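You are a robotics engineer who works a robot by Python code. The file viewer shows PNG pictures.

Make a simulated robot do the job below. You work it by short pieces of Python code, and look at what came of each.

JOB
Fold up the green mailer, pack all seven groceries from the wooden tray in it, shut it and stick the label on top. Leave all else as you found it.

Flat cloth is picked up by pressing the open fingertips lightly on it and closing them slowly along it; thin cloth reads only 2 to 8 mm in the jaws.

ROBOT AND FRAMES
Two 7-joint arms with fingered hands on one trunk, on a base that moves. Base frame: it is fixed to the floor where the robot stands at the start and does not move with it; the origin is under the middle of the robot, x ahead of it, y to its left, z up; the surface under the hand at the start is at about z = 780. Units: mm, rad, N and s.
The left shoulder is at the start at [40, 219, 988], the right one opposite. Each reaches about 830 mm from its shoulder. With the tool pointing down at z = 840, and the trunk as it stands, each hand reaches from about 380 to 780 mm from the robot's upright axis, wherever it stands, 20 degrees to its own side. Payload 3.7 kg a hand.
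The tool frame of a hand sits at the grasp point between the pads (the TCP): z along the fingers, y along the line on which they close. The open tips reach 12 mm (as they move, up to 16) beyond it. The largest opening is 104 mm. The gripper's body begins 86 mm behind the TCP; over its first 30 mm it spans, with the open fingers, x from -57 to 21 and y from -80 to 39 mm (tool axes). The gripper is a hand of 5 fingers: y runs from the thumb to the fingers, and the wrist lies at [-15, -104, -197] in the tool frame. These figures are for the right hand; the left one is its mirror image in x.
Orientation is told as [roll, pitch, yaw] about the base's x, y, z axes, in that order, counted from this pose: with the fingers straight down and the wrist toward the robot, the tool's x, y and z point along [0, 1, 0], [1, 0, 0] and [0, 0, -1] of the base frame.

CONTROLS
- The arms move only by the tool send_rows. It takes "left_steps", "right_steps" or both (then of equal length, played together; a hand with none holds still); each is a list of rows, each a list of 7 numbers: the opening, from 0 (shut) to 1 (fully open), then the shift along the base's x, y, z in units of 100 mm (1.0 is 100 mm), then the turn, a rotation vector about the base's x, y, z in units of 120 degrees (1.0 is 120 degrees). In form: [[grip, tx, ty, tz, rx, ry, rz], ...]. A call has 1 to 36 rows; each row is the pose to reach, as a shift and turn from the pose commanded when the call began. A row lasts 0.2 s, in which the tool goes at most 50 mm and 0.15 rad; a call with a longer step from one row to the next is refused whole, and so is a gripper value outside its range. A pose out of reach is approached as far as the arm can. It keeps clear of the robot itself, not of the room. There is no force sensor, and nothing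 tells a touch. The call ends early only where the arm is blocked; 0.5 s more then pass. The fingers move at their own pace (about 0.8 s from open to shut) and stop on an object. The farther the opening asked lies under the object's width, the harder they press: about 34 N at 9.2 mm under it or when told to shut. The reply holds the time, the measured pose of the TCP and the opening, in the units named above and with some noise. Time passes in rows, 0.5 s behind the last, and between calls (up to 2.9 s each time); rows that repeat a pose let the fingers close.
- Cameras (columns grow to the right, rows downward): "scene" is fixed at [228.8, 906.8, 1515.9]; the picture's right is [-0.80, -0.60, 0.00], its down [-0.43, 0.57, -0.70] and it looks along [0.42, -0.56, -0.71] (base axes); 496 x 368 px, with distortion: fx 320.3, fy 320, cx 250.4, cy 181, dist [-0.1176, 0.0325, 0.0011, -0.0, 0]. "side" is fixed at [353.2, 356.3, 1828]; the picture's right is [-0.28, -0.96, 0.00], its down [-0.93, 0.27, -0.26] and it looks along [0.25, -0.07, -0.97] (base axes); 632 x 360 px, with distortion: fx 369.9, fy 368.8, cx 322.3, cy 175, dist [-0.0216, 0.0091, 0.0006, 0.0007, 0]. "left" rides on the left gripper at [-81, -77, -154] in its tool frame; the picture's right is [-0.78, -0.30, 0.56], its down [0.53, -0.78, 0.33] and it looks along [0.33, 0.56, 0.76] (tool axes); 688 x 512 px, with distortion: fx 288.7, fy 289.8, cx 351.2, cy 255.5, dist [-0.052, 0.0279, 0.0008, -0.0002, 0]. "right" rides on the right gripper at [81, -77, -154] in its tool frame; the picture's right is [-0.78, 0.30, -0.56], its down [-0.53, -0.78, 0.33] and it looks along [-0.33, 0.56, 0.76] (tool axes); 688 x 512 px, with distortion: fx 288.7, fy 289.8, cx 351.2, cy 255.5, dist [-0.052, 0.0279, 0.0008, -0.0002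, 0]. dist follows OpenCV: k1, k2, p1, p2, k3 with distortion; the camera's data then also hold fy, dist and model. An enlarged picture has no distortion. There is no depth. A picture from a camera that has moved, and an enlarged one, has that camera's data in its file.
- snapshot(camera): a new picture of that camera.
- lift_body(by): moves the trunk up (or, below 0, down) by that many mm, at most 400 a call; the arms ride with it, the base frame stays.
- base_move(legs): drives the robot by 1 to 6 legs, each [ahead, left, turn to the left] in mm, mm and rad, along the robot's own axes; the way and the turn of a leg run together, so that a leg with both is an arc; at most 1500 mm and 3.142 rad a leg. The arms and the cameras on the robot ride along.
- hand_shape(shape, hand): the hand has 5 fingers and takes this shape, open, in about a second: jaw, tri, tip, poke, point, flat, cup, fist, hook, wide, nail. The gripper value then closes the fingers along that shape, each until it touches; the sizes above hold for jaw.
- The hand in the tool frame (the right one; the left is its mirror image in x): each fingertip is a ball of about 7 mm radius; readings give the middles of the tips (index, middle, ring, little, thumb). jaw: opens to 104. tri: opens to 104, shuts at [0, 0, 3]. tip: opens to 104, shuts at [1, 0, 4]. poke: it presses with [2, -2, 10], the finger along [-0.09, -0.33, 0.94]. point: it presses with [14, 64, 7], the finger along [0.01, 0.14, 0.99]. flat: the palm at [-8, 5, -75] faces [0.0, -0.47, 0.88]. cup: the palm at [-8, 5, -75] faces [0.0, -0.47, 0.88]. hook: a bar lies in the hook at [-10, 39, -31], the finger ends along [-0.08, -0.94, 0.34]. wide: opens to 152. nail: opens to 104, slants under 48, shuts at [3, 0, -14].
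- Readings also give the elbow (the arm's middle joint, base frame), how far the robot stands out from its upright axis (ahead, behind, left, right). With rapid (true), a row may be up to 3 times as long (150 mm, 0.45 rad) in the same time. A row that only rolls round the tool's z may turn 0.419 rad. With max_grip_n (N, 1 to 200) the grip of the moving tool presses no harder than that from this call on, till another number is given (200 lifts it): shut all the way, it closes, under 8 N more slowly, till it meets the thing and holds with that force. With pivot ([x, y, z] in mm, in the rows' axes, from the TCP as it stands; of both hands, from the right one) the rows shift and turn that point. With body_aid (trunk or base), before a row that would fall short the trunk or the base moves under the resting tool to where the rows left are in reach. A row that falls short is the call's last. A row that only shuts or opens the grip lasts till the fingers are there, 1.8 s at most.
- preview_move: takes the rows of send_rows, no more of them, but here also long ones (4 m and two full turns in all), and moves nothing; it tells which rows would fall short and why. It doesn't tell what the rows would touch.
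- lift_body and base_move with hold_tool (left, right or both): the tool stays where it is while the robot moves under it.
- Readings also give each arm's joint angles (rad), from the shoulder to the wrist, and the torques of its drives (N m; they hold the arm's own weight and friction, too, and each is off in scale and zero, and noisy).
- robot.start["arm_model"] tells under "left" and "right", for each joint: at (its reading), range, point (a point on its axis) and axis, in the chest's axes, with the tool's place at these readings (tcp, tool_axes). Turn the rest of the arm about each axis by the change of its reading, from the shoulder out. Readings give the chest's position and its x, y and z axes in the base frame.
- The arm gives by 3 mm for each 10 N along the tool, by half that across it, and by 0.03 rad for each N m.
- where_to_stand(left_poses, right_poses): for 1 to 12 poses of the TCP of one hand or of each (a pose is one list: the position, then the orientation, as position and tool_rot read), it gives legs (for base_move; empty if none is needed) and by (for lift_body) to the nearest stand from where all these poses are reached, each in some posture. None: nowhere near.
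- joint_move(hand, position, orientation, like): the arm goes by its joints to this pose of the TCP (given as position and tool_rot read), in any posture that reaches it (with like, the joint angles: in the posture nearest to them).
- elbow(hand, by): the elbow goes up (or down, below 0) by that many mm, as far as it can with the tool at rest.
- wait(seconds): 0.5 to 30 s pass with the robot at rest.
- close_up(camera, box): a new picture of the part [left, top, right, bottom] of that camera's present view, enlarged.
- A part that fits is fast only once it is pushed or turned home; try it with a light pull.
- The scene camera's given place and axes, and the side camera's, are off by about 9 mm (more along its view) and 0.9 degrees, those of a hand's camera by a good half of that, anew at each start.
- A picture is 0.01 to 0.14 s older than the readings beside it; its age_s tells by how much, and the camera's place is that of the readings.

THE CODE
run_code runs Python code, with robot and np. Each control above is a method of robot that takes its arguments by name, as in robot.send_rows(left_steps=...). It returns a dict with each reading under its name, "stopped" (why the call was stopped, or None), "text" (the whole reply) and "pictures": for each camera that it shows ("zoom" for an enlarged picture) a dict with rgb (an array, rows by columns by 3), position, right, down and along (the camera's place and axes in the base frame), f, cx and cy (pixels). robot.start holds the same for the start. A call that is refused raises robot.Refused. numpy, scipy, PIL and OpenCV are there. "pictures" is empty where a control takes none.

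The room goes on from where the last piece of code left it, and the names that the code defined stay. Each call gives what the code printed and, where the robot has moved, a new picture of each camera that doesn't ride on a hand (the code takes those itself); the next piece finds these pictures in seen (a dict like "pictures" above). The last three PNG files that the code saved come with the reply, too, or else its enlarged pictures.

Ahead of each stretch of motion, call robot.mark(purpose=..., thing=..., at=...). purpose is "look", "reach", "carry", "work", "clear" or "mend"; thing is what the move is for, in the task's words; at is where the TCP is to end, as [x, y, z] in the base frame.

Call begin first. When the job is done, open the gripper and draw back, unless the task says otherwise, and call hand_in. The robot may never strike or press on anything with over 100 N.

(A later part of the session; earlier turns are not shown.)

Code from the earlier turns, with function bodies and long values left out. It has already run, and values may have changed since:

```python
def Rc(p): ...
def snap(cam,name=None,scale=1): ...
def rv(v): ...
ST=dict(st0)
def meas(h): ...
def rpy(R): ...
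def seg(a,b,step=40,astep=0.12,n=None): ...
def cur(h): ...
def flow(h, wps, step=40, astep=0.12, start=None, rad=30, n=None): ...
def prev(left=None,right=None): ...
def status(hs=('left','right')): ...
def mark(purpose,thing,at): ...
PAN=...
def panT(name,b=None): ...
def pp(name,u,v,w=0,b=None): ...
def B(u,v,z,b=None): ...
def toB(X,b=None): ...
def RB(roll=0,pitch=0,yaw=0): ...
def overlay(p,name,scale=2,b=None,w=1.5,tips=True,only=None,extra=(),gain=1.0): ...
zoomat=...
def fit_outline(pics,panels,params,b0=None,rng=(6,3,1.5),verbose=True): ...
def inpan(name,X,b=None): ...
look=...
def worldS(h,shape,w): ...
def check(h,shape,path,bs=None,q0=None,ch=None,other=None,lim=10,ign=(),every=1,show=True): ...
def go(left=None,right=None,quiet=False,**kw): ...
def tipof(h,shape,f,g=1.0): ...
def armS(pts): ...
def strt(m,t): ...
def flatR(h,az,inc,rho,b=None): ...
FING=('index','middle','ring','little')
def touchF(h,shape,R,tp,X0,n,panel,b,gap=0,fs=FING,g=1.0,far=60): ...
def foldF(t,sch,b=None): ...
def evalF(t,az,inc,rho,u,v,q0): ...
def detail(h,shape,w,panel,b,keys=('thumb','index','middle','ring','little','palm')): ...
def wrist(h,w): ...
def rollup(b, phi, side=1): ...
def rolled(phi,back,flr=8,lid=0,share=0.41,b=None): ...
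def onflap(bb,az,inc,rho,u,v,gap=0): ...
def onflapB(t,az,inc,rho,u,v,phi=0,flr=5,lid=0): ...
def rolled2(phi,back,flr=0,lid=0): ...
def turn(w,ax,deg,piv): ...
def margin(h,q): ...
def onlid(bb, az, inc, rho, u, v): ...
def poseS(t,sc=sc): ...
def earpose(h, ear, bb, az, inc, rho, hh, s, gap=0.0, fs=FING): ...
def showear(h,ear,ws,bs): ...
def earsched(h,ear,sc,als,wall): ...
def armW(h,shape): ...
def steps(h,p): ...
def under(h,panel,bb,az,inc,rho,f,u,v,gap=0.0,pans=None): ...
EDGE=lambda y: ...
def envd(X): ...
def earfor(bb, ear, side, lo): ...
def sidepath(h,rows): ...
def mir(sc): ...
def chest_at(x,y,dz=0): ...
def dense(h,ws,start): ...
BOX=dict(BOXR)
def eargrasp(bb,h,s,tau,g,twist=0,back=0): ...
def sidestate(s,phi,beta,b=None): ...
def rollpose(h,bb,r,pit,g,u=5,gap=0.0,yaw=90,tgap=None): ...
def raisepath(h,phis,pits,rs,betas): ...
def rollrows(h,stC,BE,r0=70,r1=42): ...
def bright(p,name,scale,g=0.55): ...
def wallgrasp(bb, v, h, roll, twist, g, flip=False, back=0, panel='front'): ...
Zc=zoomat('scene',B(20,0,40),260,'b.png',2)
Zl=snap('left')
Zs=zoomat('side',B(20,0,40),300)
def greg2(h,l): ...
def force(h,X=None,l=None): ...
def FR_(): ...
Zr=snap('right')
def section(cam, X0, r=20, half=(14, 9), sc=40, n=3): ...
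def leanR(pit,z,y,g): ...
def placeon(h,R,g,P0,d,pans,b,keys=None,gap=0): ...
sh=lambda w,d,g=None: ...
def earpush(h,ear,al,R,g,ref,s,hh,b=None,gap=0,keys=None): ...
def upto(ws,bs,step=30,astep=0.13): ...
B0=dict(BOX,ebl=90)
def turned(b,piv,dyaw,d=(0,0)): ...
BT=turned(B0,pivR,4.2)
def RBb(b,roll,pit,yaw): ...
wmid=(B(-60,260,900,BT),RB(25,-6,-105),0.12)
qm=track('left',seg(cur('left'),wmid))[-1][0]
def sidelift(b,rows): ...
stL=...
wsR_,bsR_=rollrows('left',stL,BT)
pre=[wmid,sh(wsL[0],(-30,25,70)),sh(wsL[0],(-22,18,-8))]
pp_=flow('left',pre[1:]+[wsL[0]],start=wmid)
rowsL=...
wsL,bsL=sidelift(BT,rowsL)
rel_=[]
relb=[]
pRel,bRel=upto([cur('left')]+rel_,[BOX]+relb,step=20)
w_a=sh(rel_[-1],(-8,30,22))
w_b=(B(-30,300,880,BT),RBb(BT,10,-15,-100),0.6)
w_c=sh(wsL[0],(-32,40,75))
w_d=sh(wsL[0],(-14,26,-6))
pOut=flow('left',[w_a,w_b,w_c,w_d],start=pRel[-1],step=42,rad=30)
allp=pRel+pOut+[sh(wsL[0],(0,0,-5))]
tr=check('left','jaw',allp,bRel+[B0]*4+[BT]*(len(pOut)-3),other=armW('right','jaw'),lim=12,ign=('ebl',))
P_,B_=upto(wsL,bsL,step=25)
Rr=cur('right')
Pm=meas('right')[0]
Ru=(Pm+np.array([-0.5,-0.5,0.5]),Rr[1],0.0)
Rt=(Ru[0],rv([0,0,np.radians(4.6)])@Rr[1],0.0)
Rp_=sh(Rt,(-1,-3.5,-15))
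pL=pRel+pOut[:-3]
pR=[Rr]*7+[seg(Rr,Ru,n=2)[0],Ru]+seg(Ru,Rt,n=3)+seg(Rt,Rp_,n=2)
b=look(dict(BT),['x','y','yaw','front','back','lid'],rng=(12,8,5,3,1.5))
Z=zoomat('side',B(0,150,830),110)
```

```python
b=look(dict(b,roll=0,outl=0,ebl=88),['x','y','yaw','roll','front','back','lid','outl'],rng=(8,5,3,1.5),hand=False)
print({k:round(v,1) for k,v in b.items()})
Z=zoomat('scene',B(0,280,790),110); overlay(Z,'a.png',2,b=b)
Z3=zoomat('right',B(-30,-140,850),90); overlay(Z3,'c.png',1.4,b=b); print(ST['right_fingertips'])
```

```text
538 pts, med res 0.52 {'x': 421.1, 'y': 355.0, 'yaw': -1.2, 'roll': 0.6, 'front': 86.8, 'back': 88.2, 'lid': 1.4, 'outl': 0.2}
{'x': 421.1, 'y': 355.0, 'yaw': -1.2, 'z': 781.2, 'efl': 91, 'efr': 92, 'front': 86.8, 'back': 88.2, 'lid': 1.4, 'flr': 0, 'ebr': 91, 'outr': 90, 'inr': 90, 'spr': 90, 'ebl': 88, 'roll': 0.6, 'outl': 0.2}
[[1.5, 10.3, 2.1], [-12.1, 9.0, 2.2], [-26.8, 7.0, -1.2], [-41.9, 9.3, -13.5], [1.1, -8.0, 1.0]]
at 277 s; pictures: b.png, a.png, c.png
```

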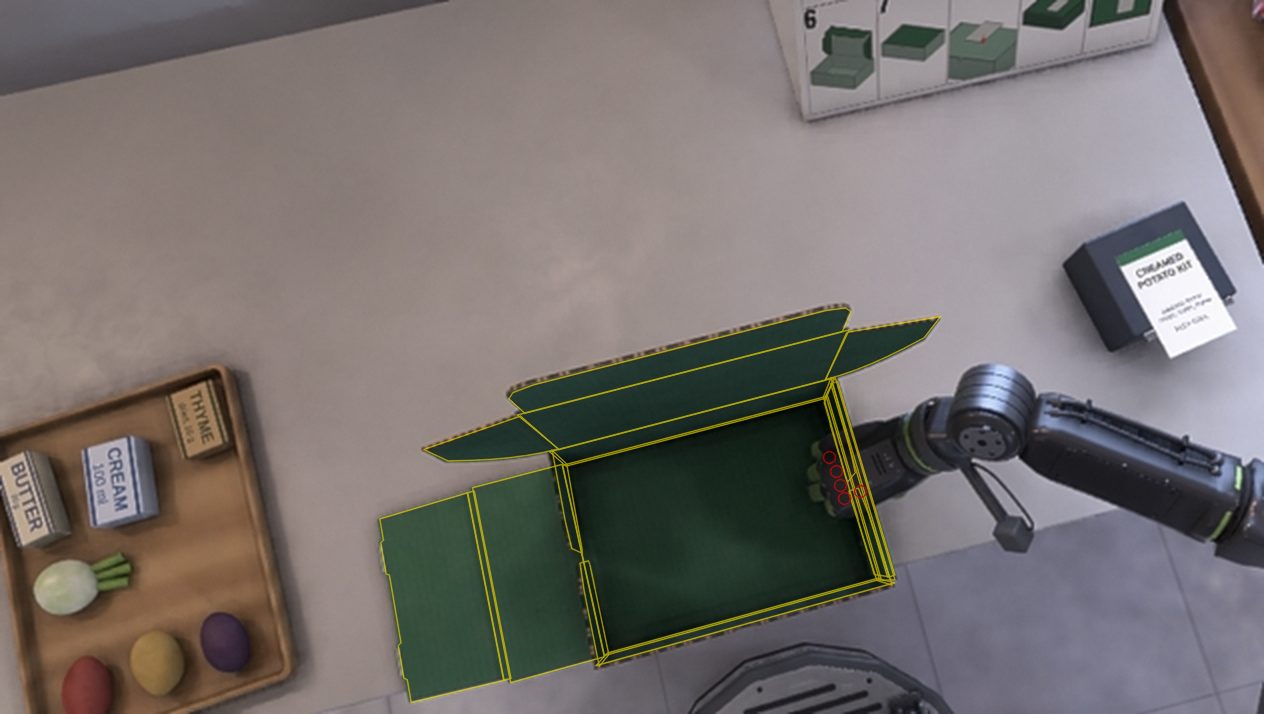

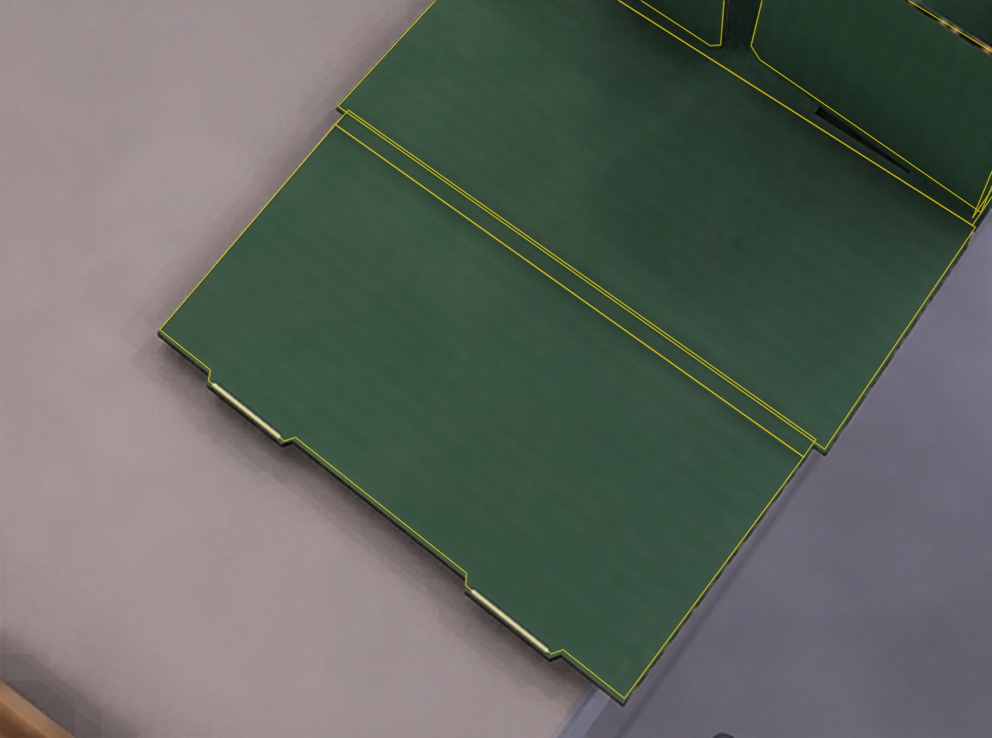

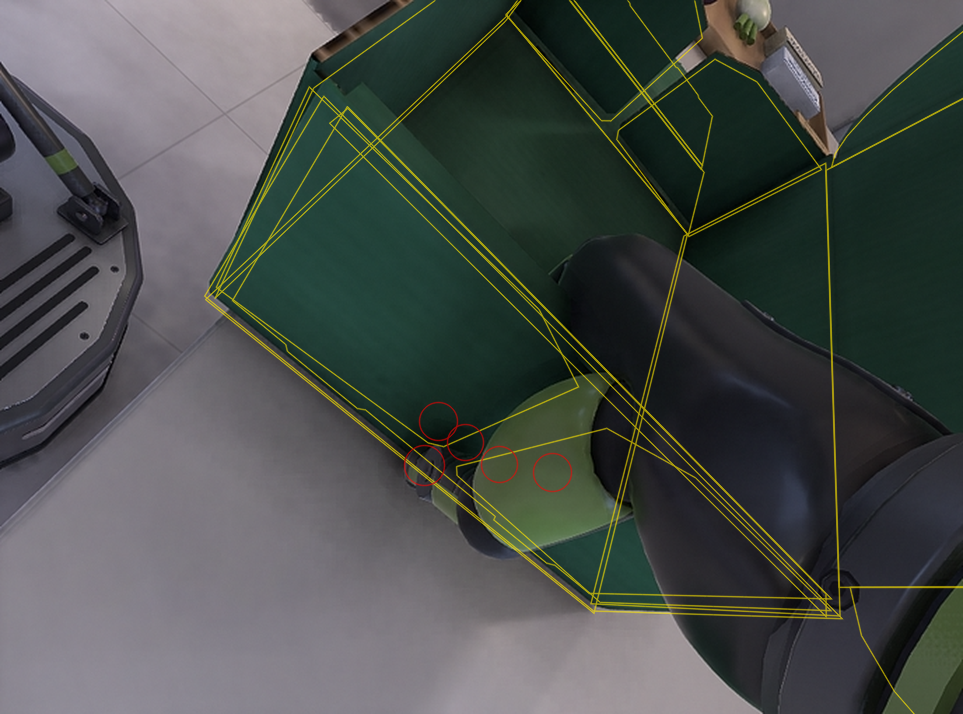

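```python
import inspect
S0=snap('scene'); C0=snap('side')
bright(S0,'s.png',2); bright(C0,'c.png',2)
Lp=snap('left'); bright(Lp,'l.png',1.5)
status()
```

```text
left meas [258.5 743.3 789.7] meas-cmd [-1.4  1.7 -1.2] rot err [ 0.003 -0.009 -0.   ] w 95.5 q [ 1.26  1.58 -1.9   1.44  2.79 -1.37 -2.24] elbow [28.4, 860.7, 1097.1]
right meas [409.7 216.8 794.7] meas-cmd [ 1.9  5.  16.4] rot err [ 0.002 -0.006  0.008] w 8.3 q [ 1.18  0.79 -1.41  1.69  1.79 -1.03 -0.96] elbow [232.8, -104.2, 1020.2]
at 277 s; pictures: s.png, c.png, l.png
```

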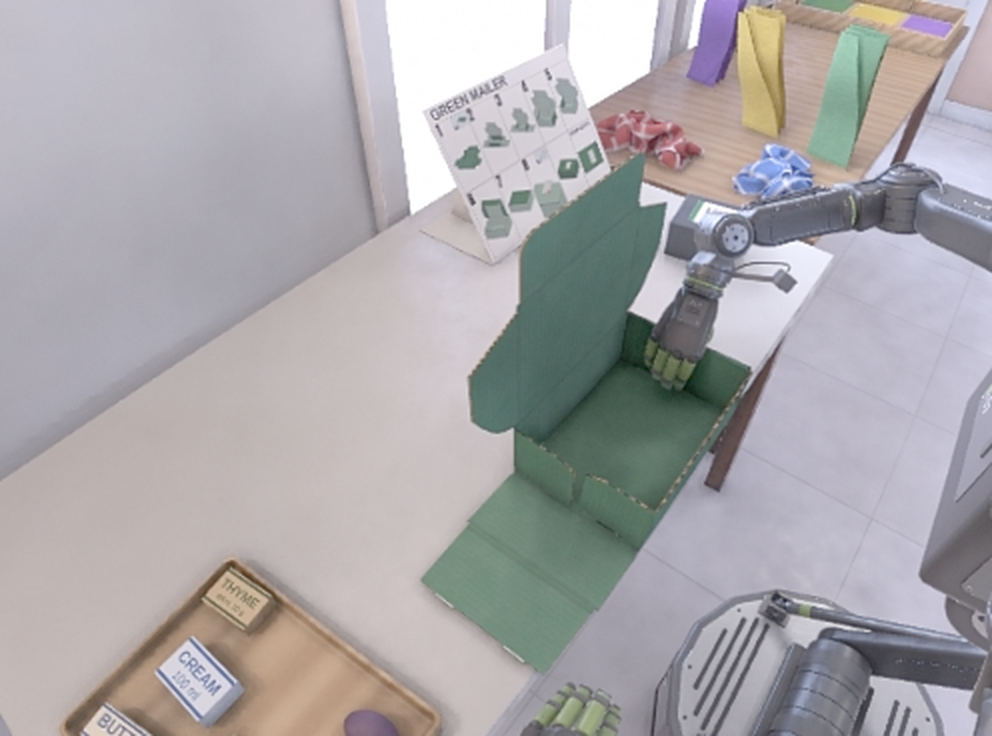

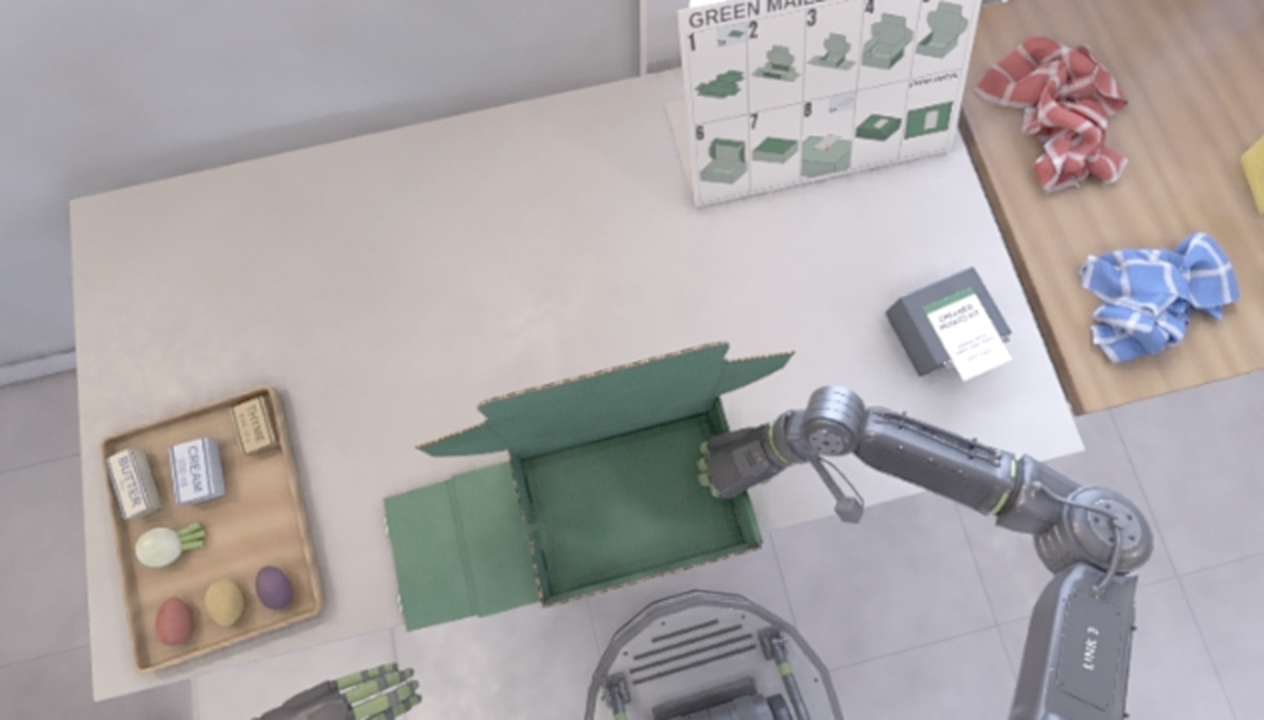

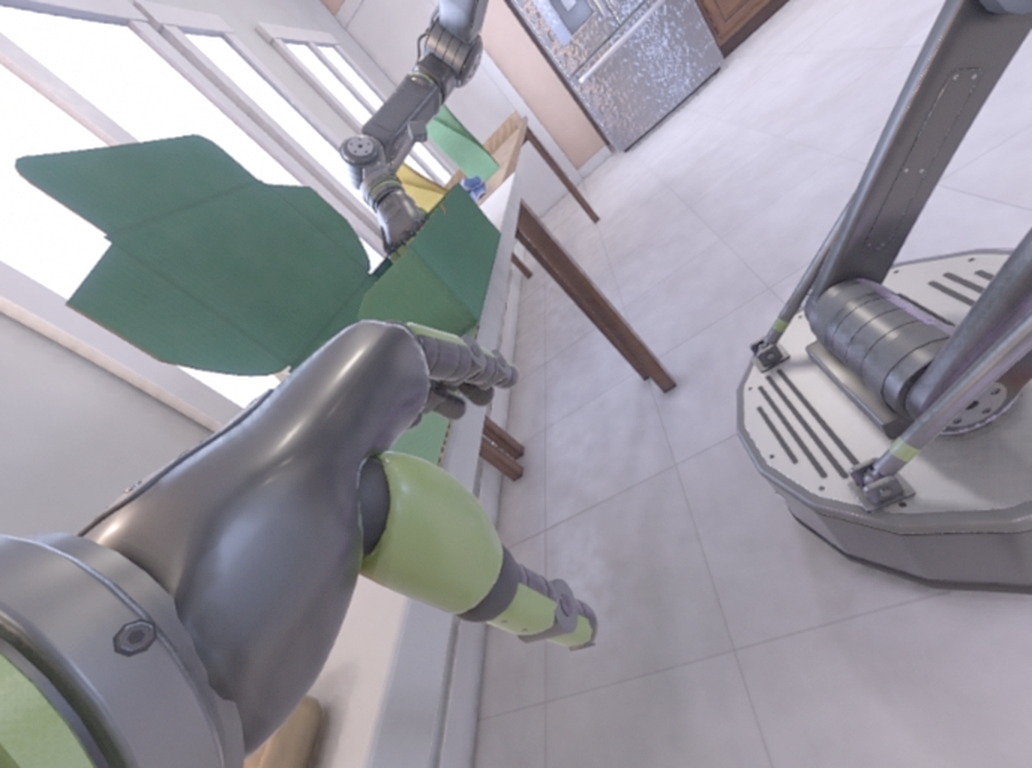

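```python
BOX.update(x=b['x'],y=b['y'],yaw=b['yaw'],front=b['front'],back=b['back'],lid=b['lid'],ebl=88,efl=91)
b=dict(BOX)
Lw=cur('left'); Rw=cur('right'); print(Lw[0],rpy(Lw[1]),Lw[2],Rw[0],rpy(Rw[1]))
R0=RBb(b,2,-22,-90); g=0.92
tt=tipof('left','jaw','thumb',g); print(tt)
def thumbat(u,v,z,R,g,bb=None): return (B(u,v,z,bb or b)-R@tipof('left','jaw','thumb',g),R,g)
w_over=thumbat(5,312,782.7+7.6+14,R0,g); w_press=thumbat(5,312,782.7+7.6-11,R0,g)
piv=B(0,-139,781,b)
bT=turned(b,piv,5.0); print(bT['x'],bT['y'],bT['yaw'])
R1=RBb(bT,2,-22,-91)
w_drag=thumbat(5-4,312,782.7+7.6-11,R1,g,bT)
print(w_over[0],w_press[0],w_drag[0])
up=sh(Lw,(5,-45,62))
p1=flow('left',[up,w_over],step=35)
p2=seg(w_over,w_press,n=3)+seg(w_press,w_drag,n=5)
tr=check('left','jaw',p1+p2,bs=b,lim=12)
for v in (236,334): 
    for bb in (b,bT):
        X=B(-92,v,781,bb); print(v,X.round(1),'overhang',(EDGE(X[1])-X[0]).round(1))
print(PAN['inl'][3],PAN['outl'][3])
```

```text
[259.87076517 741.56323288 790.85607998] [ 0.05011921 -0.45249829 -1.55022947] 0.9624256370214544 [407.8 211.8 778.3] [-0.02620637 -0.00746788  1.67433207]
[ -0.   -54.92   2.08]
408.99862778901047 354.69288217775716 3.791322107974633
[431.57163754 616.66172539 826.80076171] [431.57163754 616.66172539 801.80076171] [391.73547972 615.98991847 801.80076171]
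left 17 rows; maxerr 0.0 margin [1.59 0.92 0.7  0.84 0.09 0.65 0.83] elbow z min 1064 end q [ 1.31  1.24 -1.77  1.48  2.69 -1.06 -1.85] 
    [((-7.6, 11), ('thumb', 'table')), ((-7.2, 16), ('thumb', 'inl'))]
236 [334.1 592.9 781. ] overhang 3.0
236 [301.6 584.1 781. ] overhang 35.1
334 [336.2 690.8 781. ] overhang 4.8
334 [295.1 681.9 781. ] overhang 45.6
[(-94, 243), (94, 243), (90.8, 334), (69, 334), (67, 337), (35.5, 337), (33.5, 334), (-33.5, 334), (-35.5, 337), (-67, 337), (-69, 334), (-90.8, 334)] [(-97.8, 143), (97.8, 143), (97.8, 237), (-97.8, 237)]
at 277 s; pictures: none, as the robot has not moved
```

```python
Rw=cur('right'); Rt=(np.array([409.3,216.0,795.0]),Rw[1],0.0)
pr=seg(Rw,Rt,n=len(p1))
mark('reach','left side panel of the green mailer',w_over[0])
go(left=p1,right=pr)
print(force('right'))
b=look(b,['x','y','yaw'])
print({k:round(float(v),1) for k,v in b.items()})
```

```text
left meas [430.1 617.7 825.9] meas-cmd [-1.5  1.  -0.9] rot err [-0.    -0.003  0.   ] w 96.1 q [ 1.31  1.13 -1.64  1.31  2.64 -1.23 -1.8 ] elbow [163.7, 821.8, 1069.3]
right meas [409.7 217.  795.2] meas-cmd [0.4 1.  0.2] rot err [-0.012 -0.001  0.012] w 7.8 q [ 1.19  0.78 -1.41  1.7   1.78 -1.04 -0.94] elbow [237.8, -102.8, 1020.9]
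[ 0.   2.1 -3. ]
666 pts, med res 0.77 {'x': 420.9, 'y': 355.5, 'yaw': -1.4}
{'x': 420.9, 'y': 355.5, 'yaw': -1.4, 'z': 781.2, 'efl': 91.0, 'efr': 92.0, 'front': 86.8, 'back': 88.2, 'lid': 1.4, 'flr': 0.0, 'ebr': 91.0, 'outr': 90.0, 'inr': 90.0, 'spr': 90.0, 'ebl': 88.0}
at 280 s; pictures: scene, side, a.png, b.png
```

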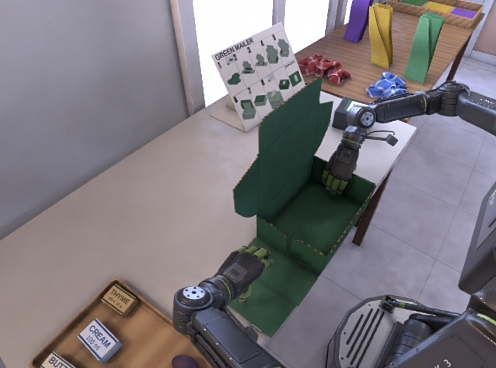

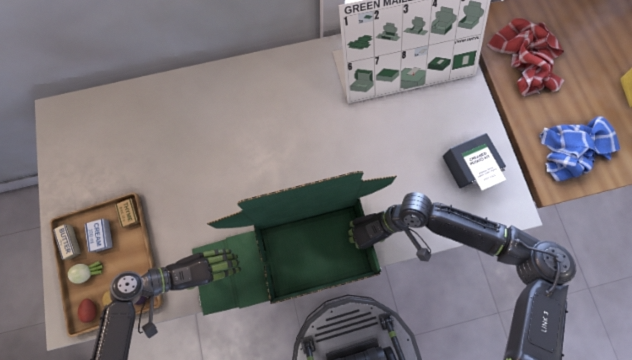

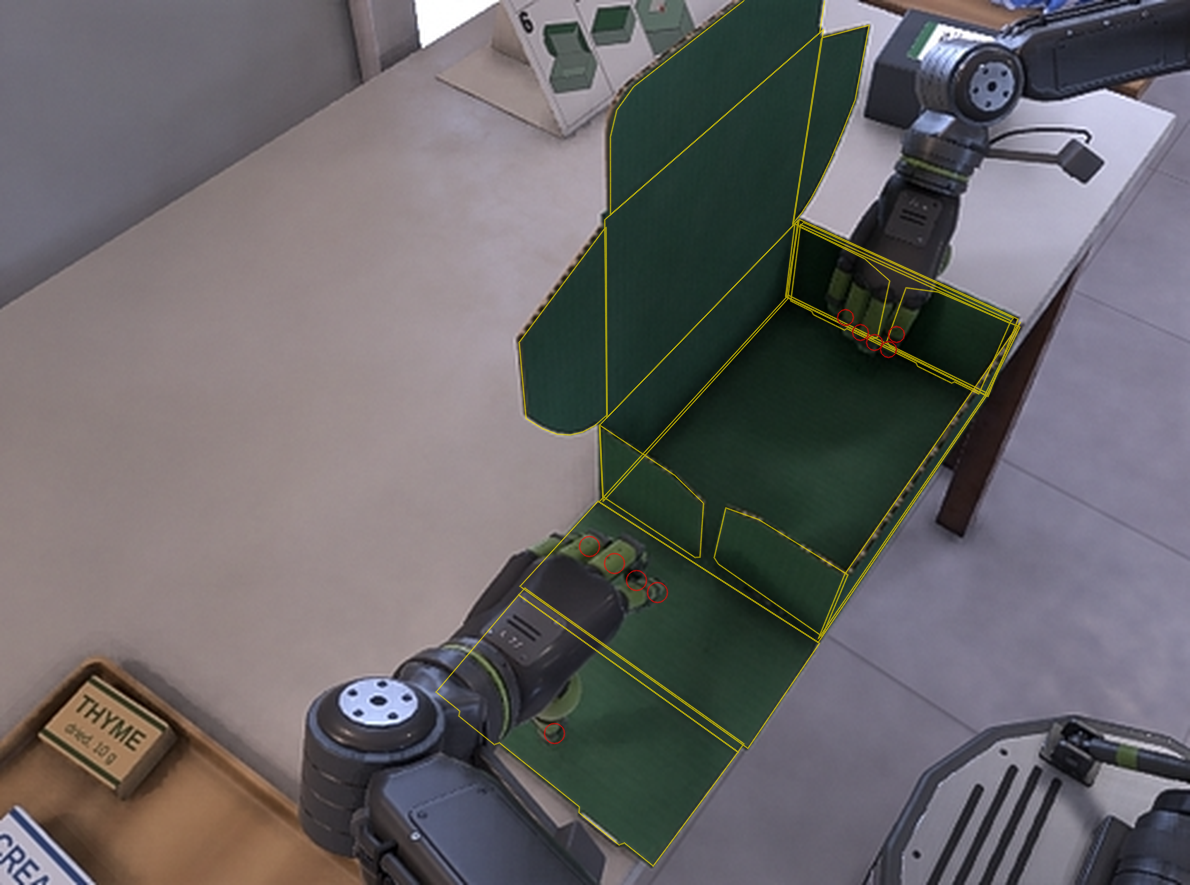

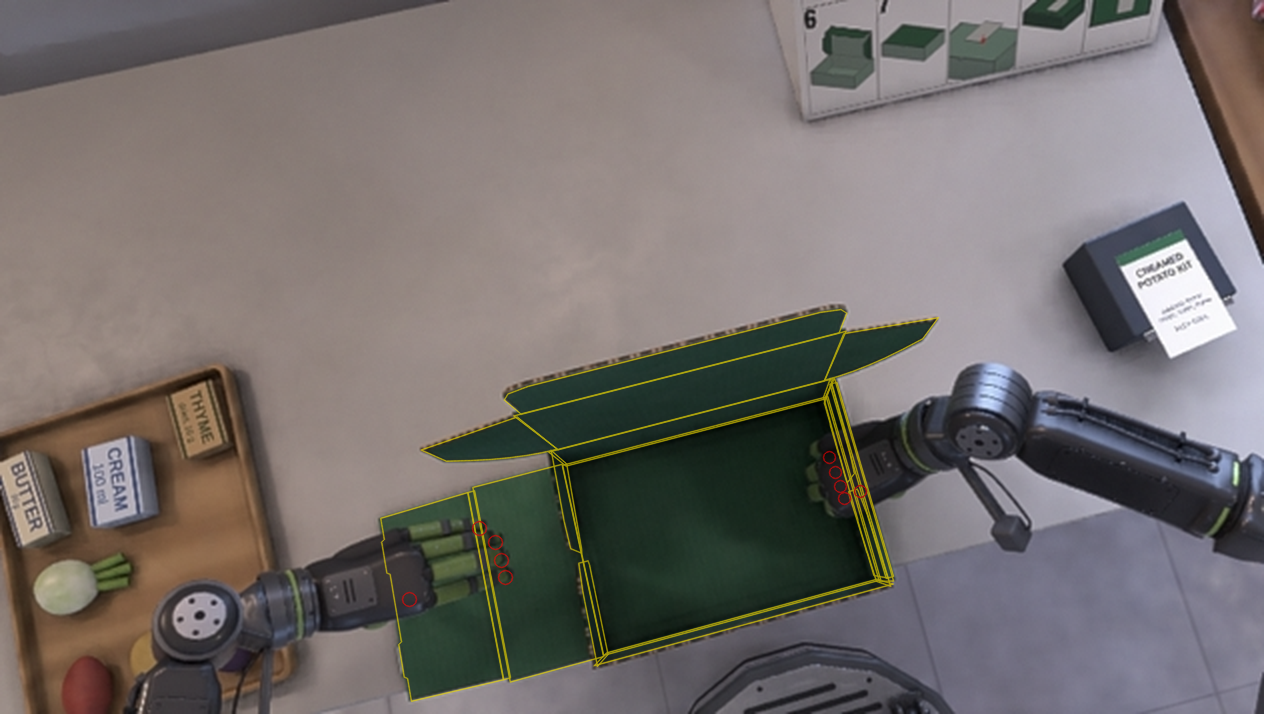

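```python
p2=seg(w_over,w_press,n=3)+seg(w_press,sh(w_drag,(-2,0,0)),n=5)
mark('work','left side panel of the green mailer',w_drag[0])
go(left=p2)
print(force('left'),force('right'))
b=look(turned(b,piv,4.5),['x','y','yaw'],rng=(16,10,6,3,1.5))
print({k:round(float(v),1) for k,v in b.items()})
for v in (236,334): 
    X=B(-92,v,781,b); print(v,X.round(1),'overhang',(EDGE(X[1])-X[0]).round(1))
```

```text
left meas [396.3 617.1 813.6] meas-cmd [ 6.6  1.1 11.8] rot err [ 0.027 -0.029 -0.007] w 96.5 q [ 1.19  1.26 -1.55  1.52  2.57 -1.08 -1.77] elbow [124.2, 840.3, 1064.7]
[ -8.7  -4.5 -18.3] [ 1.3  0.4 -3.1]
717 pts, med res 0.96 {'x': 420.0, 'y': 355.2, 'yaw': -1.5}
{'x': 420.0, 'y': 355.2, 'yaw': -1.5, 'z': 781.2, 'efl': 91.0, 'efr': 92.0, 'front': 86.8, 'back': 88.2, 'lid': 1.4, 'flr': 0.0, 'ebr': 91.0, 'outr': 90.0, 'inr': 90.0, 'spr': 90.0, 'ebl': 88.0}
236 [334.2 593.5 781. ] overhang 3.0
334 [336.7 691.5 781. ] overhang 4.4
at 282 s; pictures: scene, side, a.png, b.png
```

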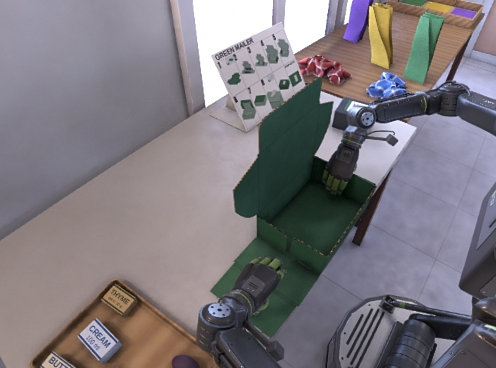

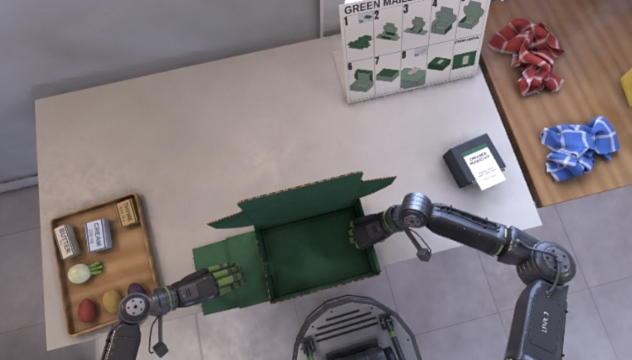

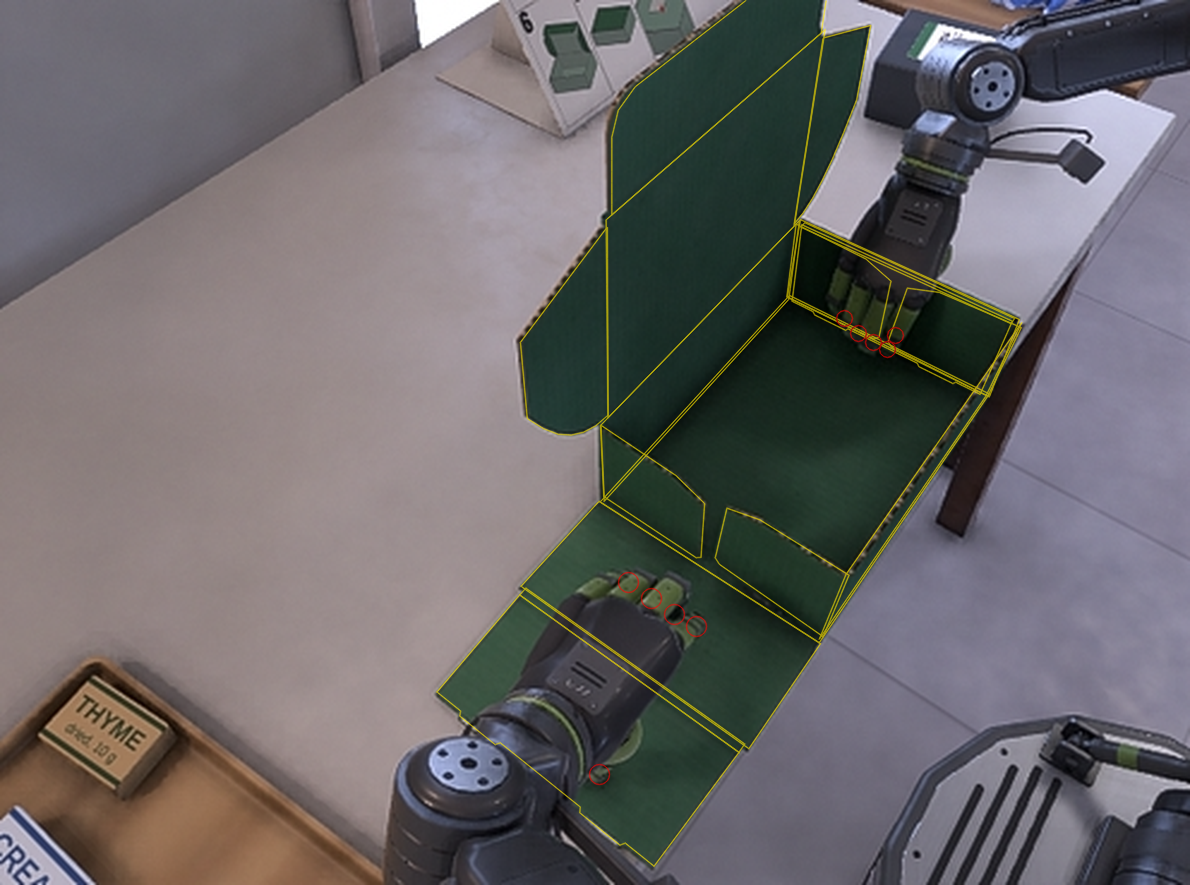

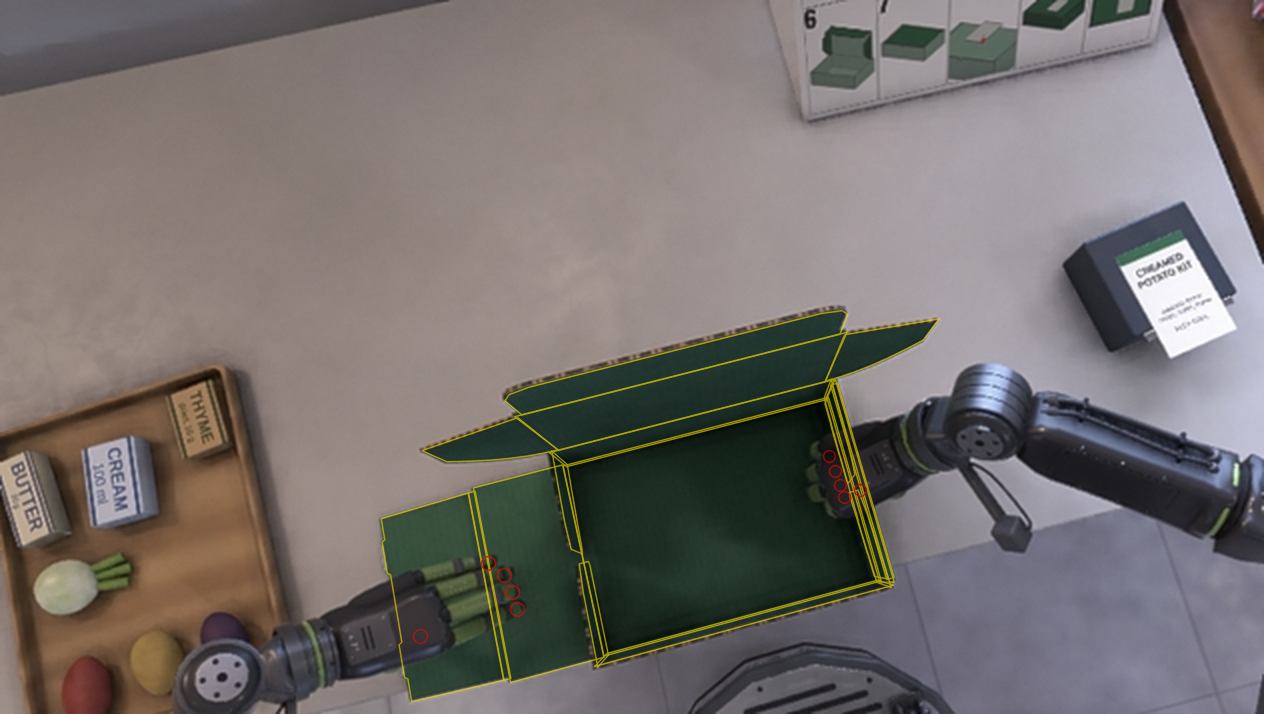

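```python
Lw=cur('left'); Rw=cur('right')
pl=seg(Lw,sh(Lw,(3,0,26)),n=2); 
pr=[Rw]*1+seg(Rw,sh(Rw,(-18,0,0.5)),n=3)
mark('work','green mailer',pr[-1][0])
go(left=pl,right=pr)
print(force('left'),force('right'))
b=look(dict(b,x=b['x']-14),['x','y','yaw'],rng=(16,10,6,3,1.5))
for v in (236,334): 
    X=B(-92,v,781,b); print(v,X.round(1),'overhang',(EDGE(X[1])-X[0]).round(1))
```

```text
left meas [394.3 616.4 828.4] meas-cmd [1.6 0.4 0.6] rot err [ 0.    -0.003 -0.002] w 96.5 q [ 1.19  1.28 -1.53  1.54  2.59 -1.1  -1.73] elbow [118.9, 841.9, 1067.6]
right meas [390.6 217.5 795.9] meas-cmd [-0.7  1.5  0.4] rot err [-0.01  -0.005  0.011] w 7.2 q [ 1.19  0.82 -1.44  1.79  1.75 -1.   -0.89] elbow [227.7, -110.8, 1023.3]
[-0.7 -3.  -0.6] [-0.8  0.2  0.5]
610 pts, med res 1.21 {'x': 401.4, 'y': 355.0, 'yaw': -1.6}
236 [316.  593.5 781. ] overhang 21.2
334 [318.7 691.4 781. ] overhang 22.4
at 284 s; pictures: scene, side, a.png, b.png
```

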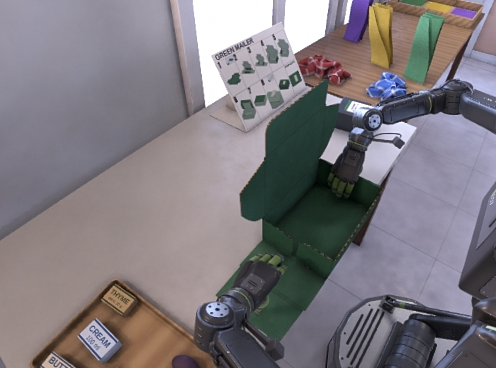

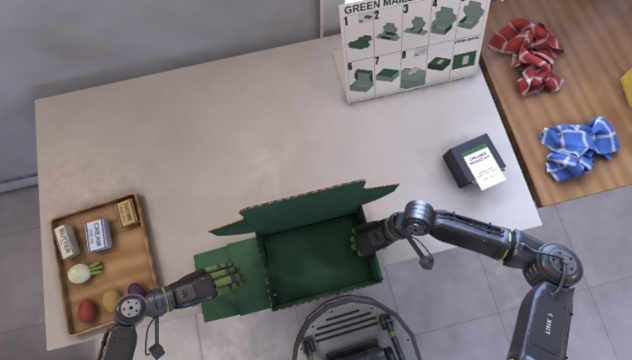

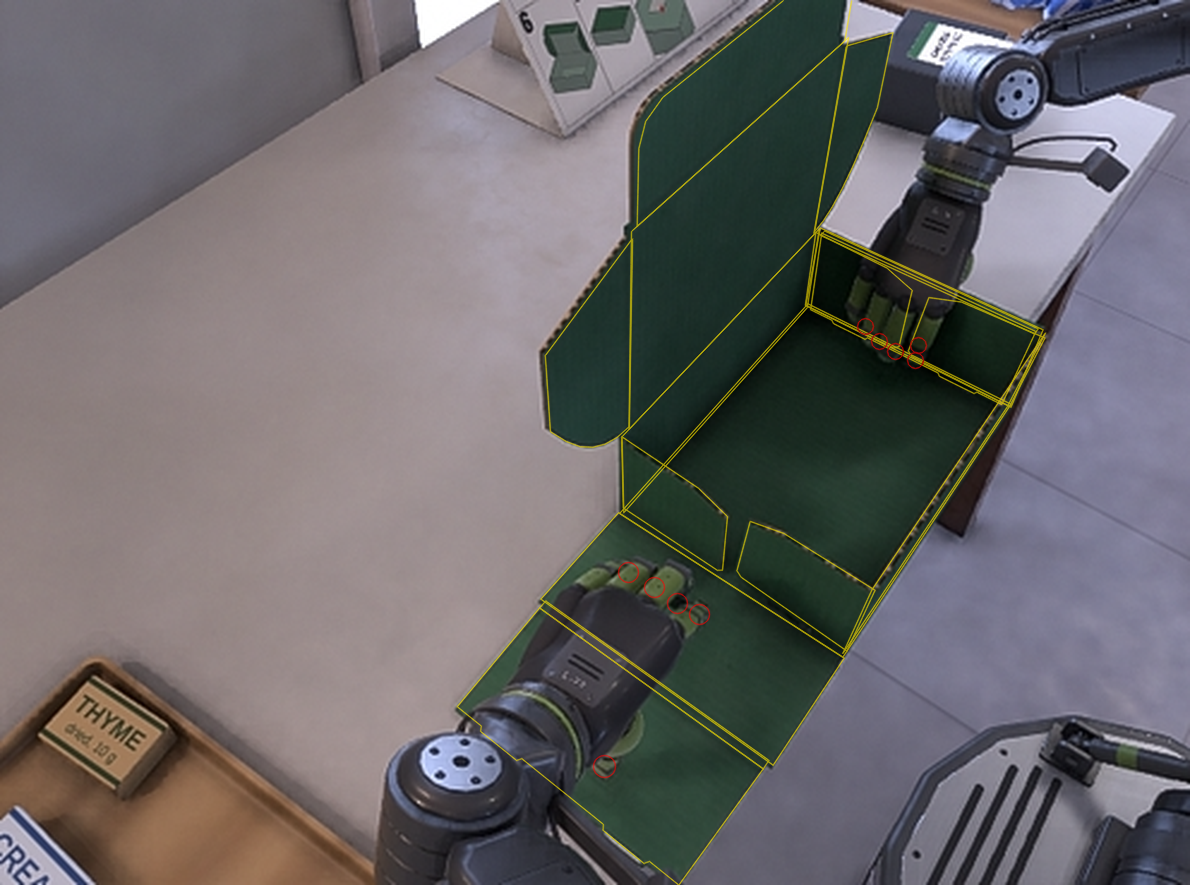

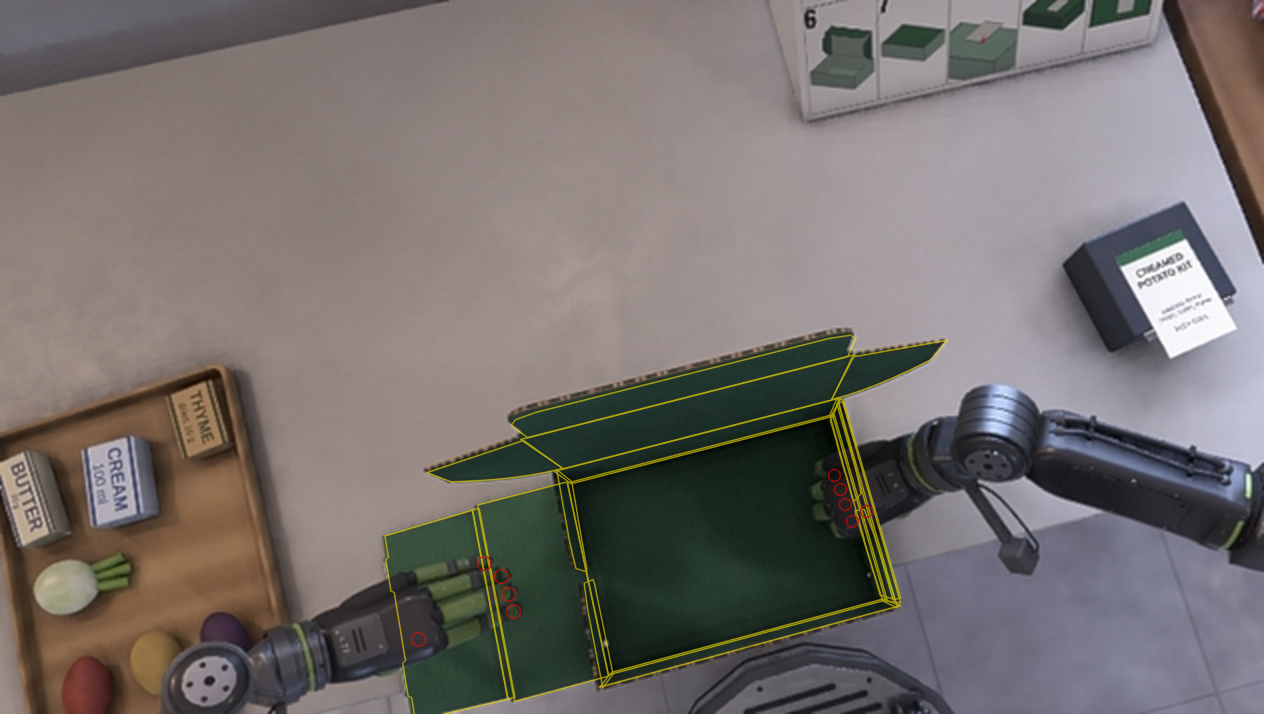

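```python
b=look(b,['x','y','yaw','front','back','lid'],rng=(6,3,1.5))
b2=dict(b,x=b['x']-22)
wsL,bsL=sidelift(b2,rowsL)
for w,bb in zip(wsL,bsL): print(w[0].round(1),np.degrees(rpy(w[1])).round(1),w[2],bb['outl'],bb['inl'])
Lw=cur('left')
app=sh(wsL[0],(-14,26,-6)); under=sh(wsL[0],(0,0,-5))
print(app[0],under[0])
S=worldS('left','jaw',wsL[0])
for k in ['thumb','index','middle','ring','little']: print(k,toB(S[k][-1,:3],b2).round(1) , 'table',(envd(S[k][:,:3])['table']-S[k][:,3]).min().round(1))
print({k:(envd(S[k][:,:3])['table']-S[k][:,3]).min().round(1) for k in S},{k:(envd(S[k][:,:3])['tray']-S[k][:,3]).min().round(1) for k in S})
```

```text
778 pts, med res 1.11 {'x': 398.5, 'y': 355.5, 'yaw': -2.0, 'front': 88.4, 'back': 86.7, 'lid': 2.2}
[281.6 724.2 708.8] [  2. -27. -93.] 1 0 0.0
[281.6 724.7 729.9] [  2. -27. -93.] 1 4 2.0
[282.4 720.9 759.8] [  2. -27. -93.] 1 11 4.5
[291.1 711.6 787.5] [  2. -27. -93.] 1 20 6.0
[310.4 690.8 822.5] [  2. -27. -93.] 0.95 31 7.0
[337.  659.2 858.2] [  1. -27. -93.] 0.85 44 7.5
[361.5 620.6 888.9] [  0. -27. -93.] 0.7 57 8.0
[377.6 578.7 914.8] [  0. -26. -92.] 0.55 70 9.0
[385.2 533.9 932. ] [  0. -24. -92.] 0.42 82 10.5
[267.56095772 750.22006177 702.81661611] [281.56095772 724.22006177 703.81661611]
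thumb [-106.6  416.9  680.3] table 46.0
index [-114.4  312.2  732.3] table 59.9
middle [-97.4 310.8 732.4] table 43.0
ring [-80.5 311.7 736.9] table 26.1
little [-66. 323. 753.] table 8.6
{'index': np.float64(59.9), 'middle': np.float64(43.0), 'ring': np.float64(26.1), 'little': np.float64(8.6), 'thumb': np.float64(46.0), 'palm': np.float64(11.5), 'wrist': np.float64(22.2), 'cam': np.float64(87.1)} {'index': np.float64(129.1), 'middle': np.float64(114.3), 'ring': np.float64(97.8), 'little': np.float64(81.3), 'thumb': np.float64(90.5), 'palm': np.float64(53.7), 'wrist': np.float64(45.3), 'cam': np.float64(117.9)}
at 284 s; pictures: a.png, b.png
```

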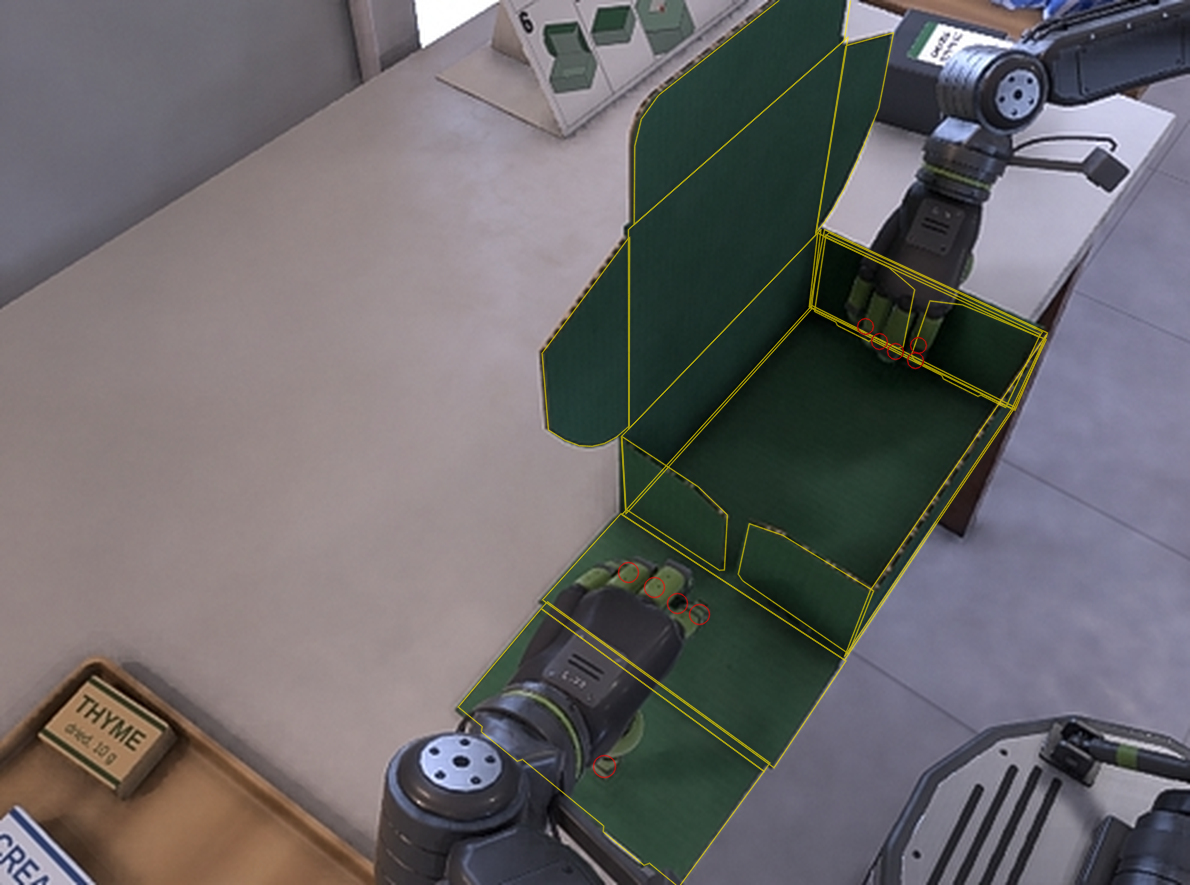

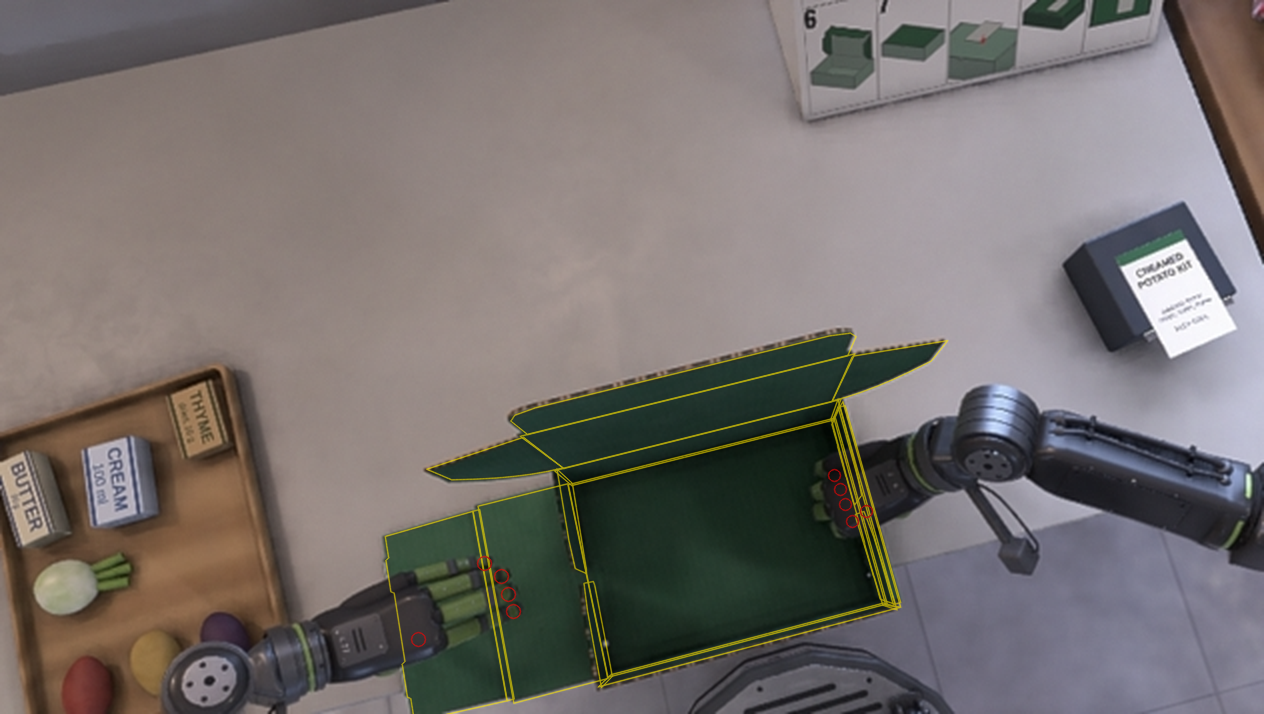

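```python
status()
try:
    bq=fit_outline([Zs,Zc,Zr,Zl],list(PAN),['x','y','yaw','pitch','roll','z'],dict(b,front=86.8,back=88.2,lid=1.4,pitch=0,roll=0),rng=(6,3,1.5))
except Exception as e: print(e)
Lw=cur('left')
mid1=(np.array([330,690,845.]),wsL[0][1],1.0); mid2=(np.array([262,748,800.]),wsL[0][1],1.0)
pA=flow('left',[mid1,mid2,app,under],step=38,rad=36)
tr=check('left','jaw',pA,bs=b2,lim=14)
wsR,bsR=rollrows('left',stL,b2)
P1,B1=upto([under]+wsL+wsR,[bsL[0]]+bsL+bsR)
tr2=check('left','jaw',P1,bs=B1,q0=tr[-1][0],lim=8,ign=('inl','outl','spl'))
for w,bb in zip(wsR,bsR): print(w[0].round(1),np.degrees(rpy(w[1])).round(1),round(w[2],2),bb['outl'],bb['inl']*2)
```

```text
left meas [394.3 616.4 828.4] meas-cmd [1.6 0.4 0.6] rot err [ 0.    -0.003 -0.002] w 96.5 q [ 1.19  1.28 -1.53  1.54  2.59 -1.1  -1.73] elbow [118.9, 841.9, 1067.6]
right meas [390.6 217.5 795.9] meas-cmd [-0.7  1.5  0.4] rot err [-0.01  -0.005  0.011] w 7.2 q [ 1.19  0.82 -1.44  1.79  1.75 -1.   -0.89] elbow [227.7, -110.8, 1023.3]
764 pts, med res 1.02 {'x': 398.7, 'y': 355.6, 'yaw': -2.0, 'pitch': 0.9, 'roll': -0.1, 'z': 782.7}
left 9 rows; maxerr 0.0 margin [1.79 1.06 0.87 1.   0.01 0.53 0.57] elbow z min 1039 end q [ 0.87  1.28 -1.69  1.13  2.85 -1.41 -2.41] 
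    [((2.6, 8), ('middle', 'inl')), ((3.2, 6), ('ring', 'inl')), ((6.7, 6), ('little', 'inl')), ((8.0, 8), ('little', 'table')), ((8.7, 8), ('palm', 'table'))]
left 30 rows; maxerr 0.0 margin [1.48 1.11 0.85 0.6  0.01 0.6  0.6 ] elbow z min 1042 end q [ 1.49  1.04 -1.72  1.9   1.97 -0.93 -0.93] 
    [((2.3, 29), ('index', 'efl')), ((5.0, 25), ('thumb', 'efl')), ((6.9, 29), ('middle', 'efl')), ((7.1, 29), ('middle', 'ebl')), ((7.2, 29), ('ring', 'ebl'))]
[375.2 499.7 940.1] [  0.  -21.2 -91.2] 0.28 89 26.0
[374.7 488.5 933. ] [  0.  -20.  -91.2] 0.34 90.5 36.0
[374.5 483.8 922. ] [  0.  -18.5 -91.2] 0.46 90.5 48.0
[374.3 481.6 910.7] [  0.  -17.  -91.2] 0.57 90.5 60.0
[374.2 479.4 898.1] [  0.  -15.8 -91.2] 0.63 90.5 72.0
[374.1 473.9 887.6] [  0.  -14.5 -91.2] 0.56 90 85.0
[374.1 473.8 873.9] [  0.  -11.5 -91.2] 0.55 90 100.0
[374.2 475.2 862.7] [  0.   -7.7 -91.2] 0.5 90 115.0
[374.3 478.1 853.6] [  0.   -4.  -91.2] 0.43 90 130.0
[374.5 482.9 844.8] [  0.   -2.8 -91.2] 0.34 90 145.0
[374.8 488.2 839.2] [  0.   -1.6 -91.2] 0.24 90 160.0
[375.  492.4 836.9] [  0.   -0.6 -91.2] 0.16 90 172.0
[375.1 495.2 836.2] [  0.    0.  -91.2] 0.1 90 180.0
at 284 s; pictures: none, as the robot has not moved
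```

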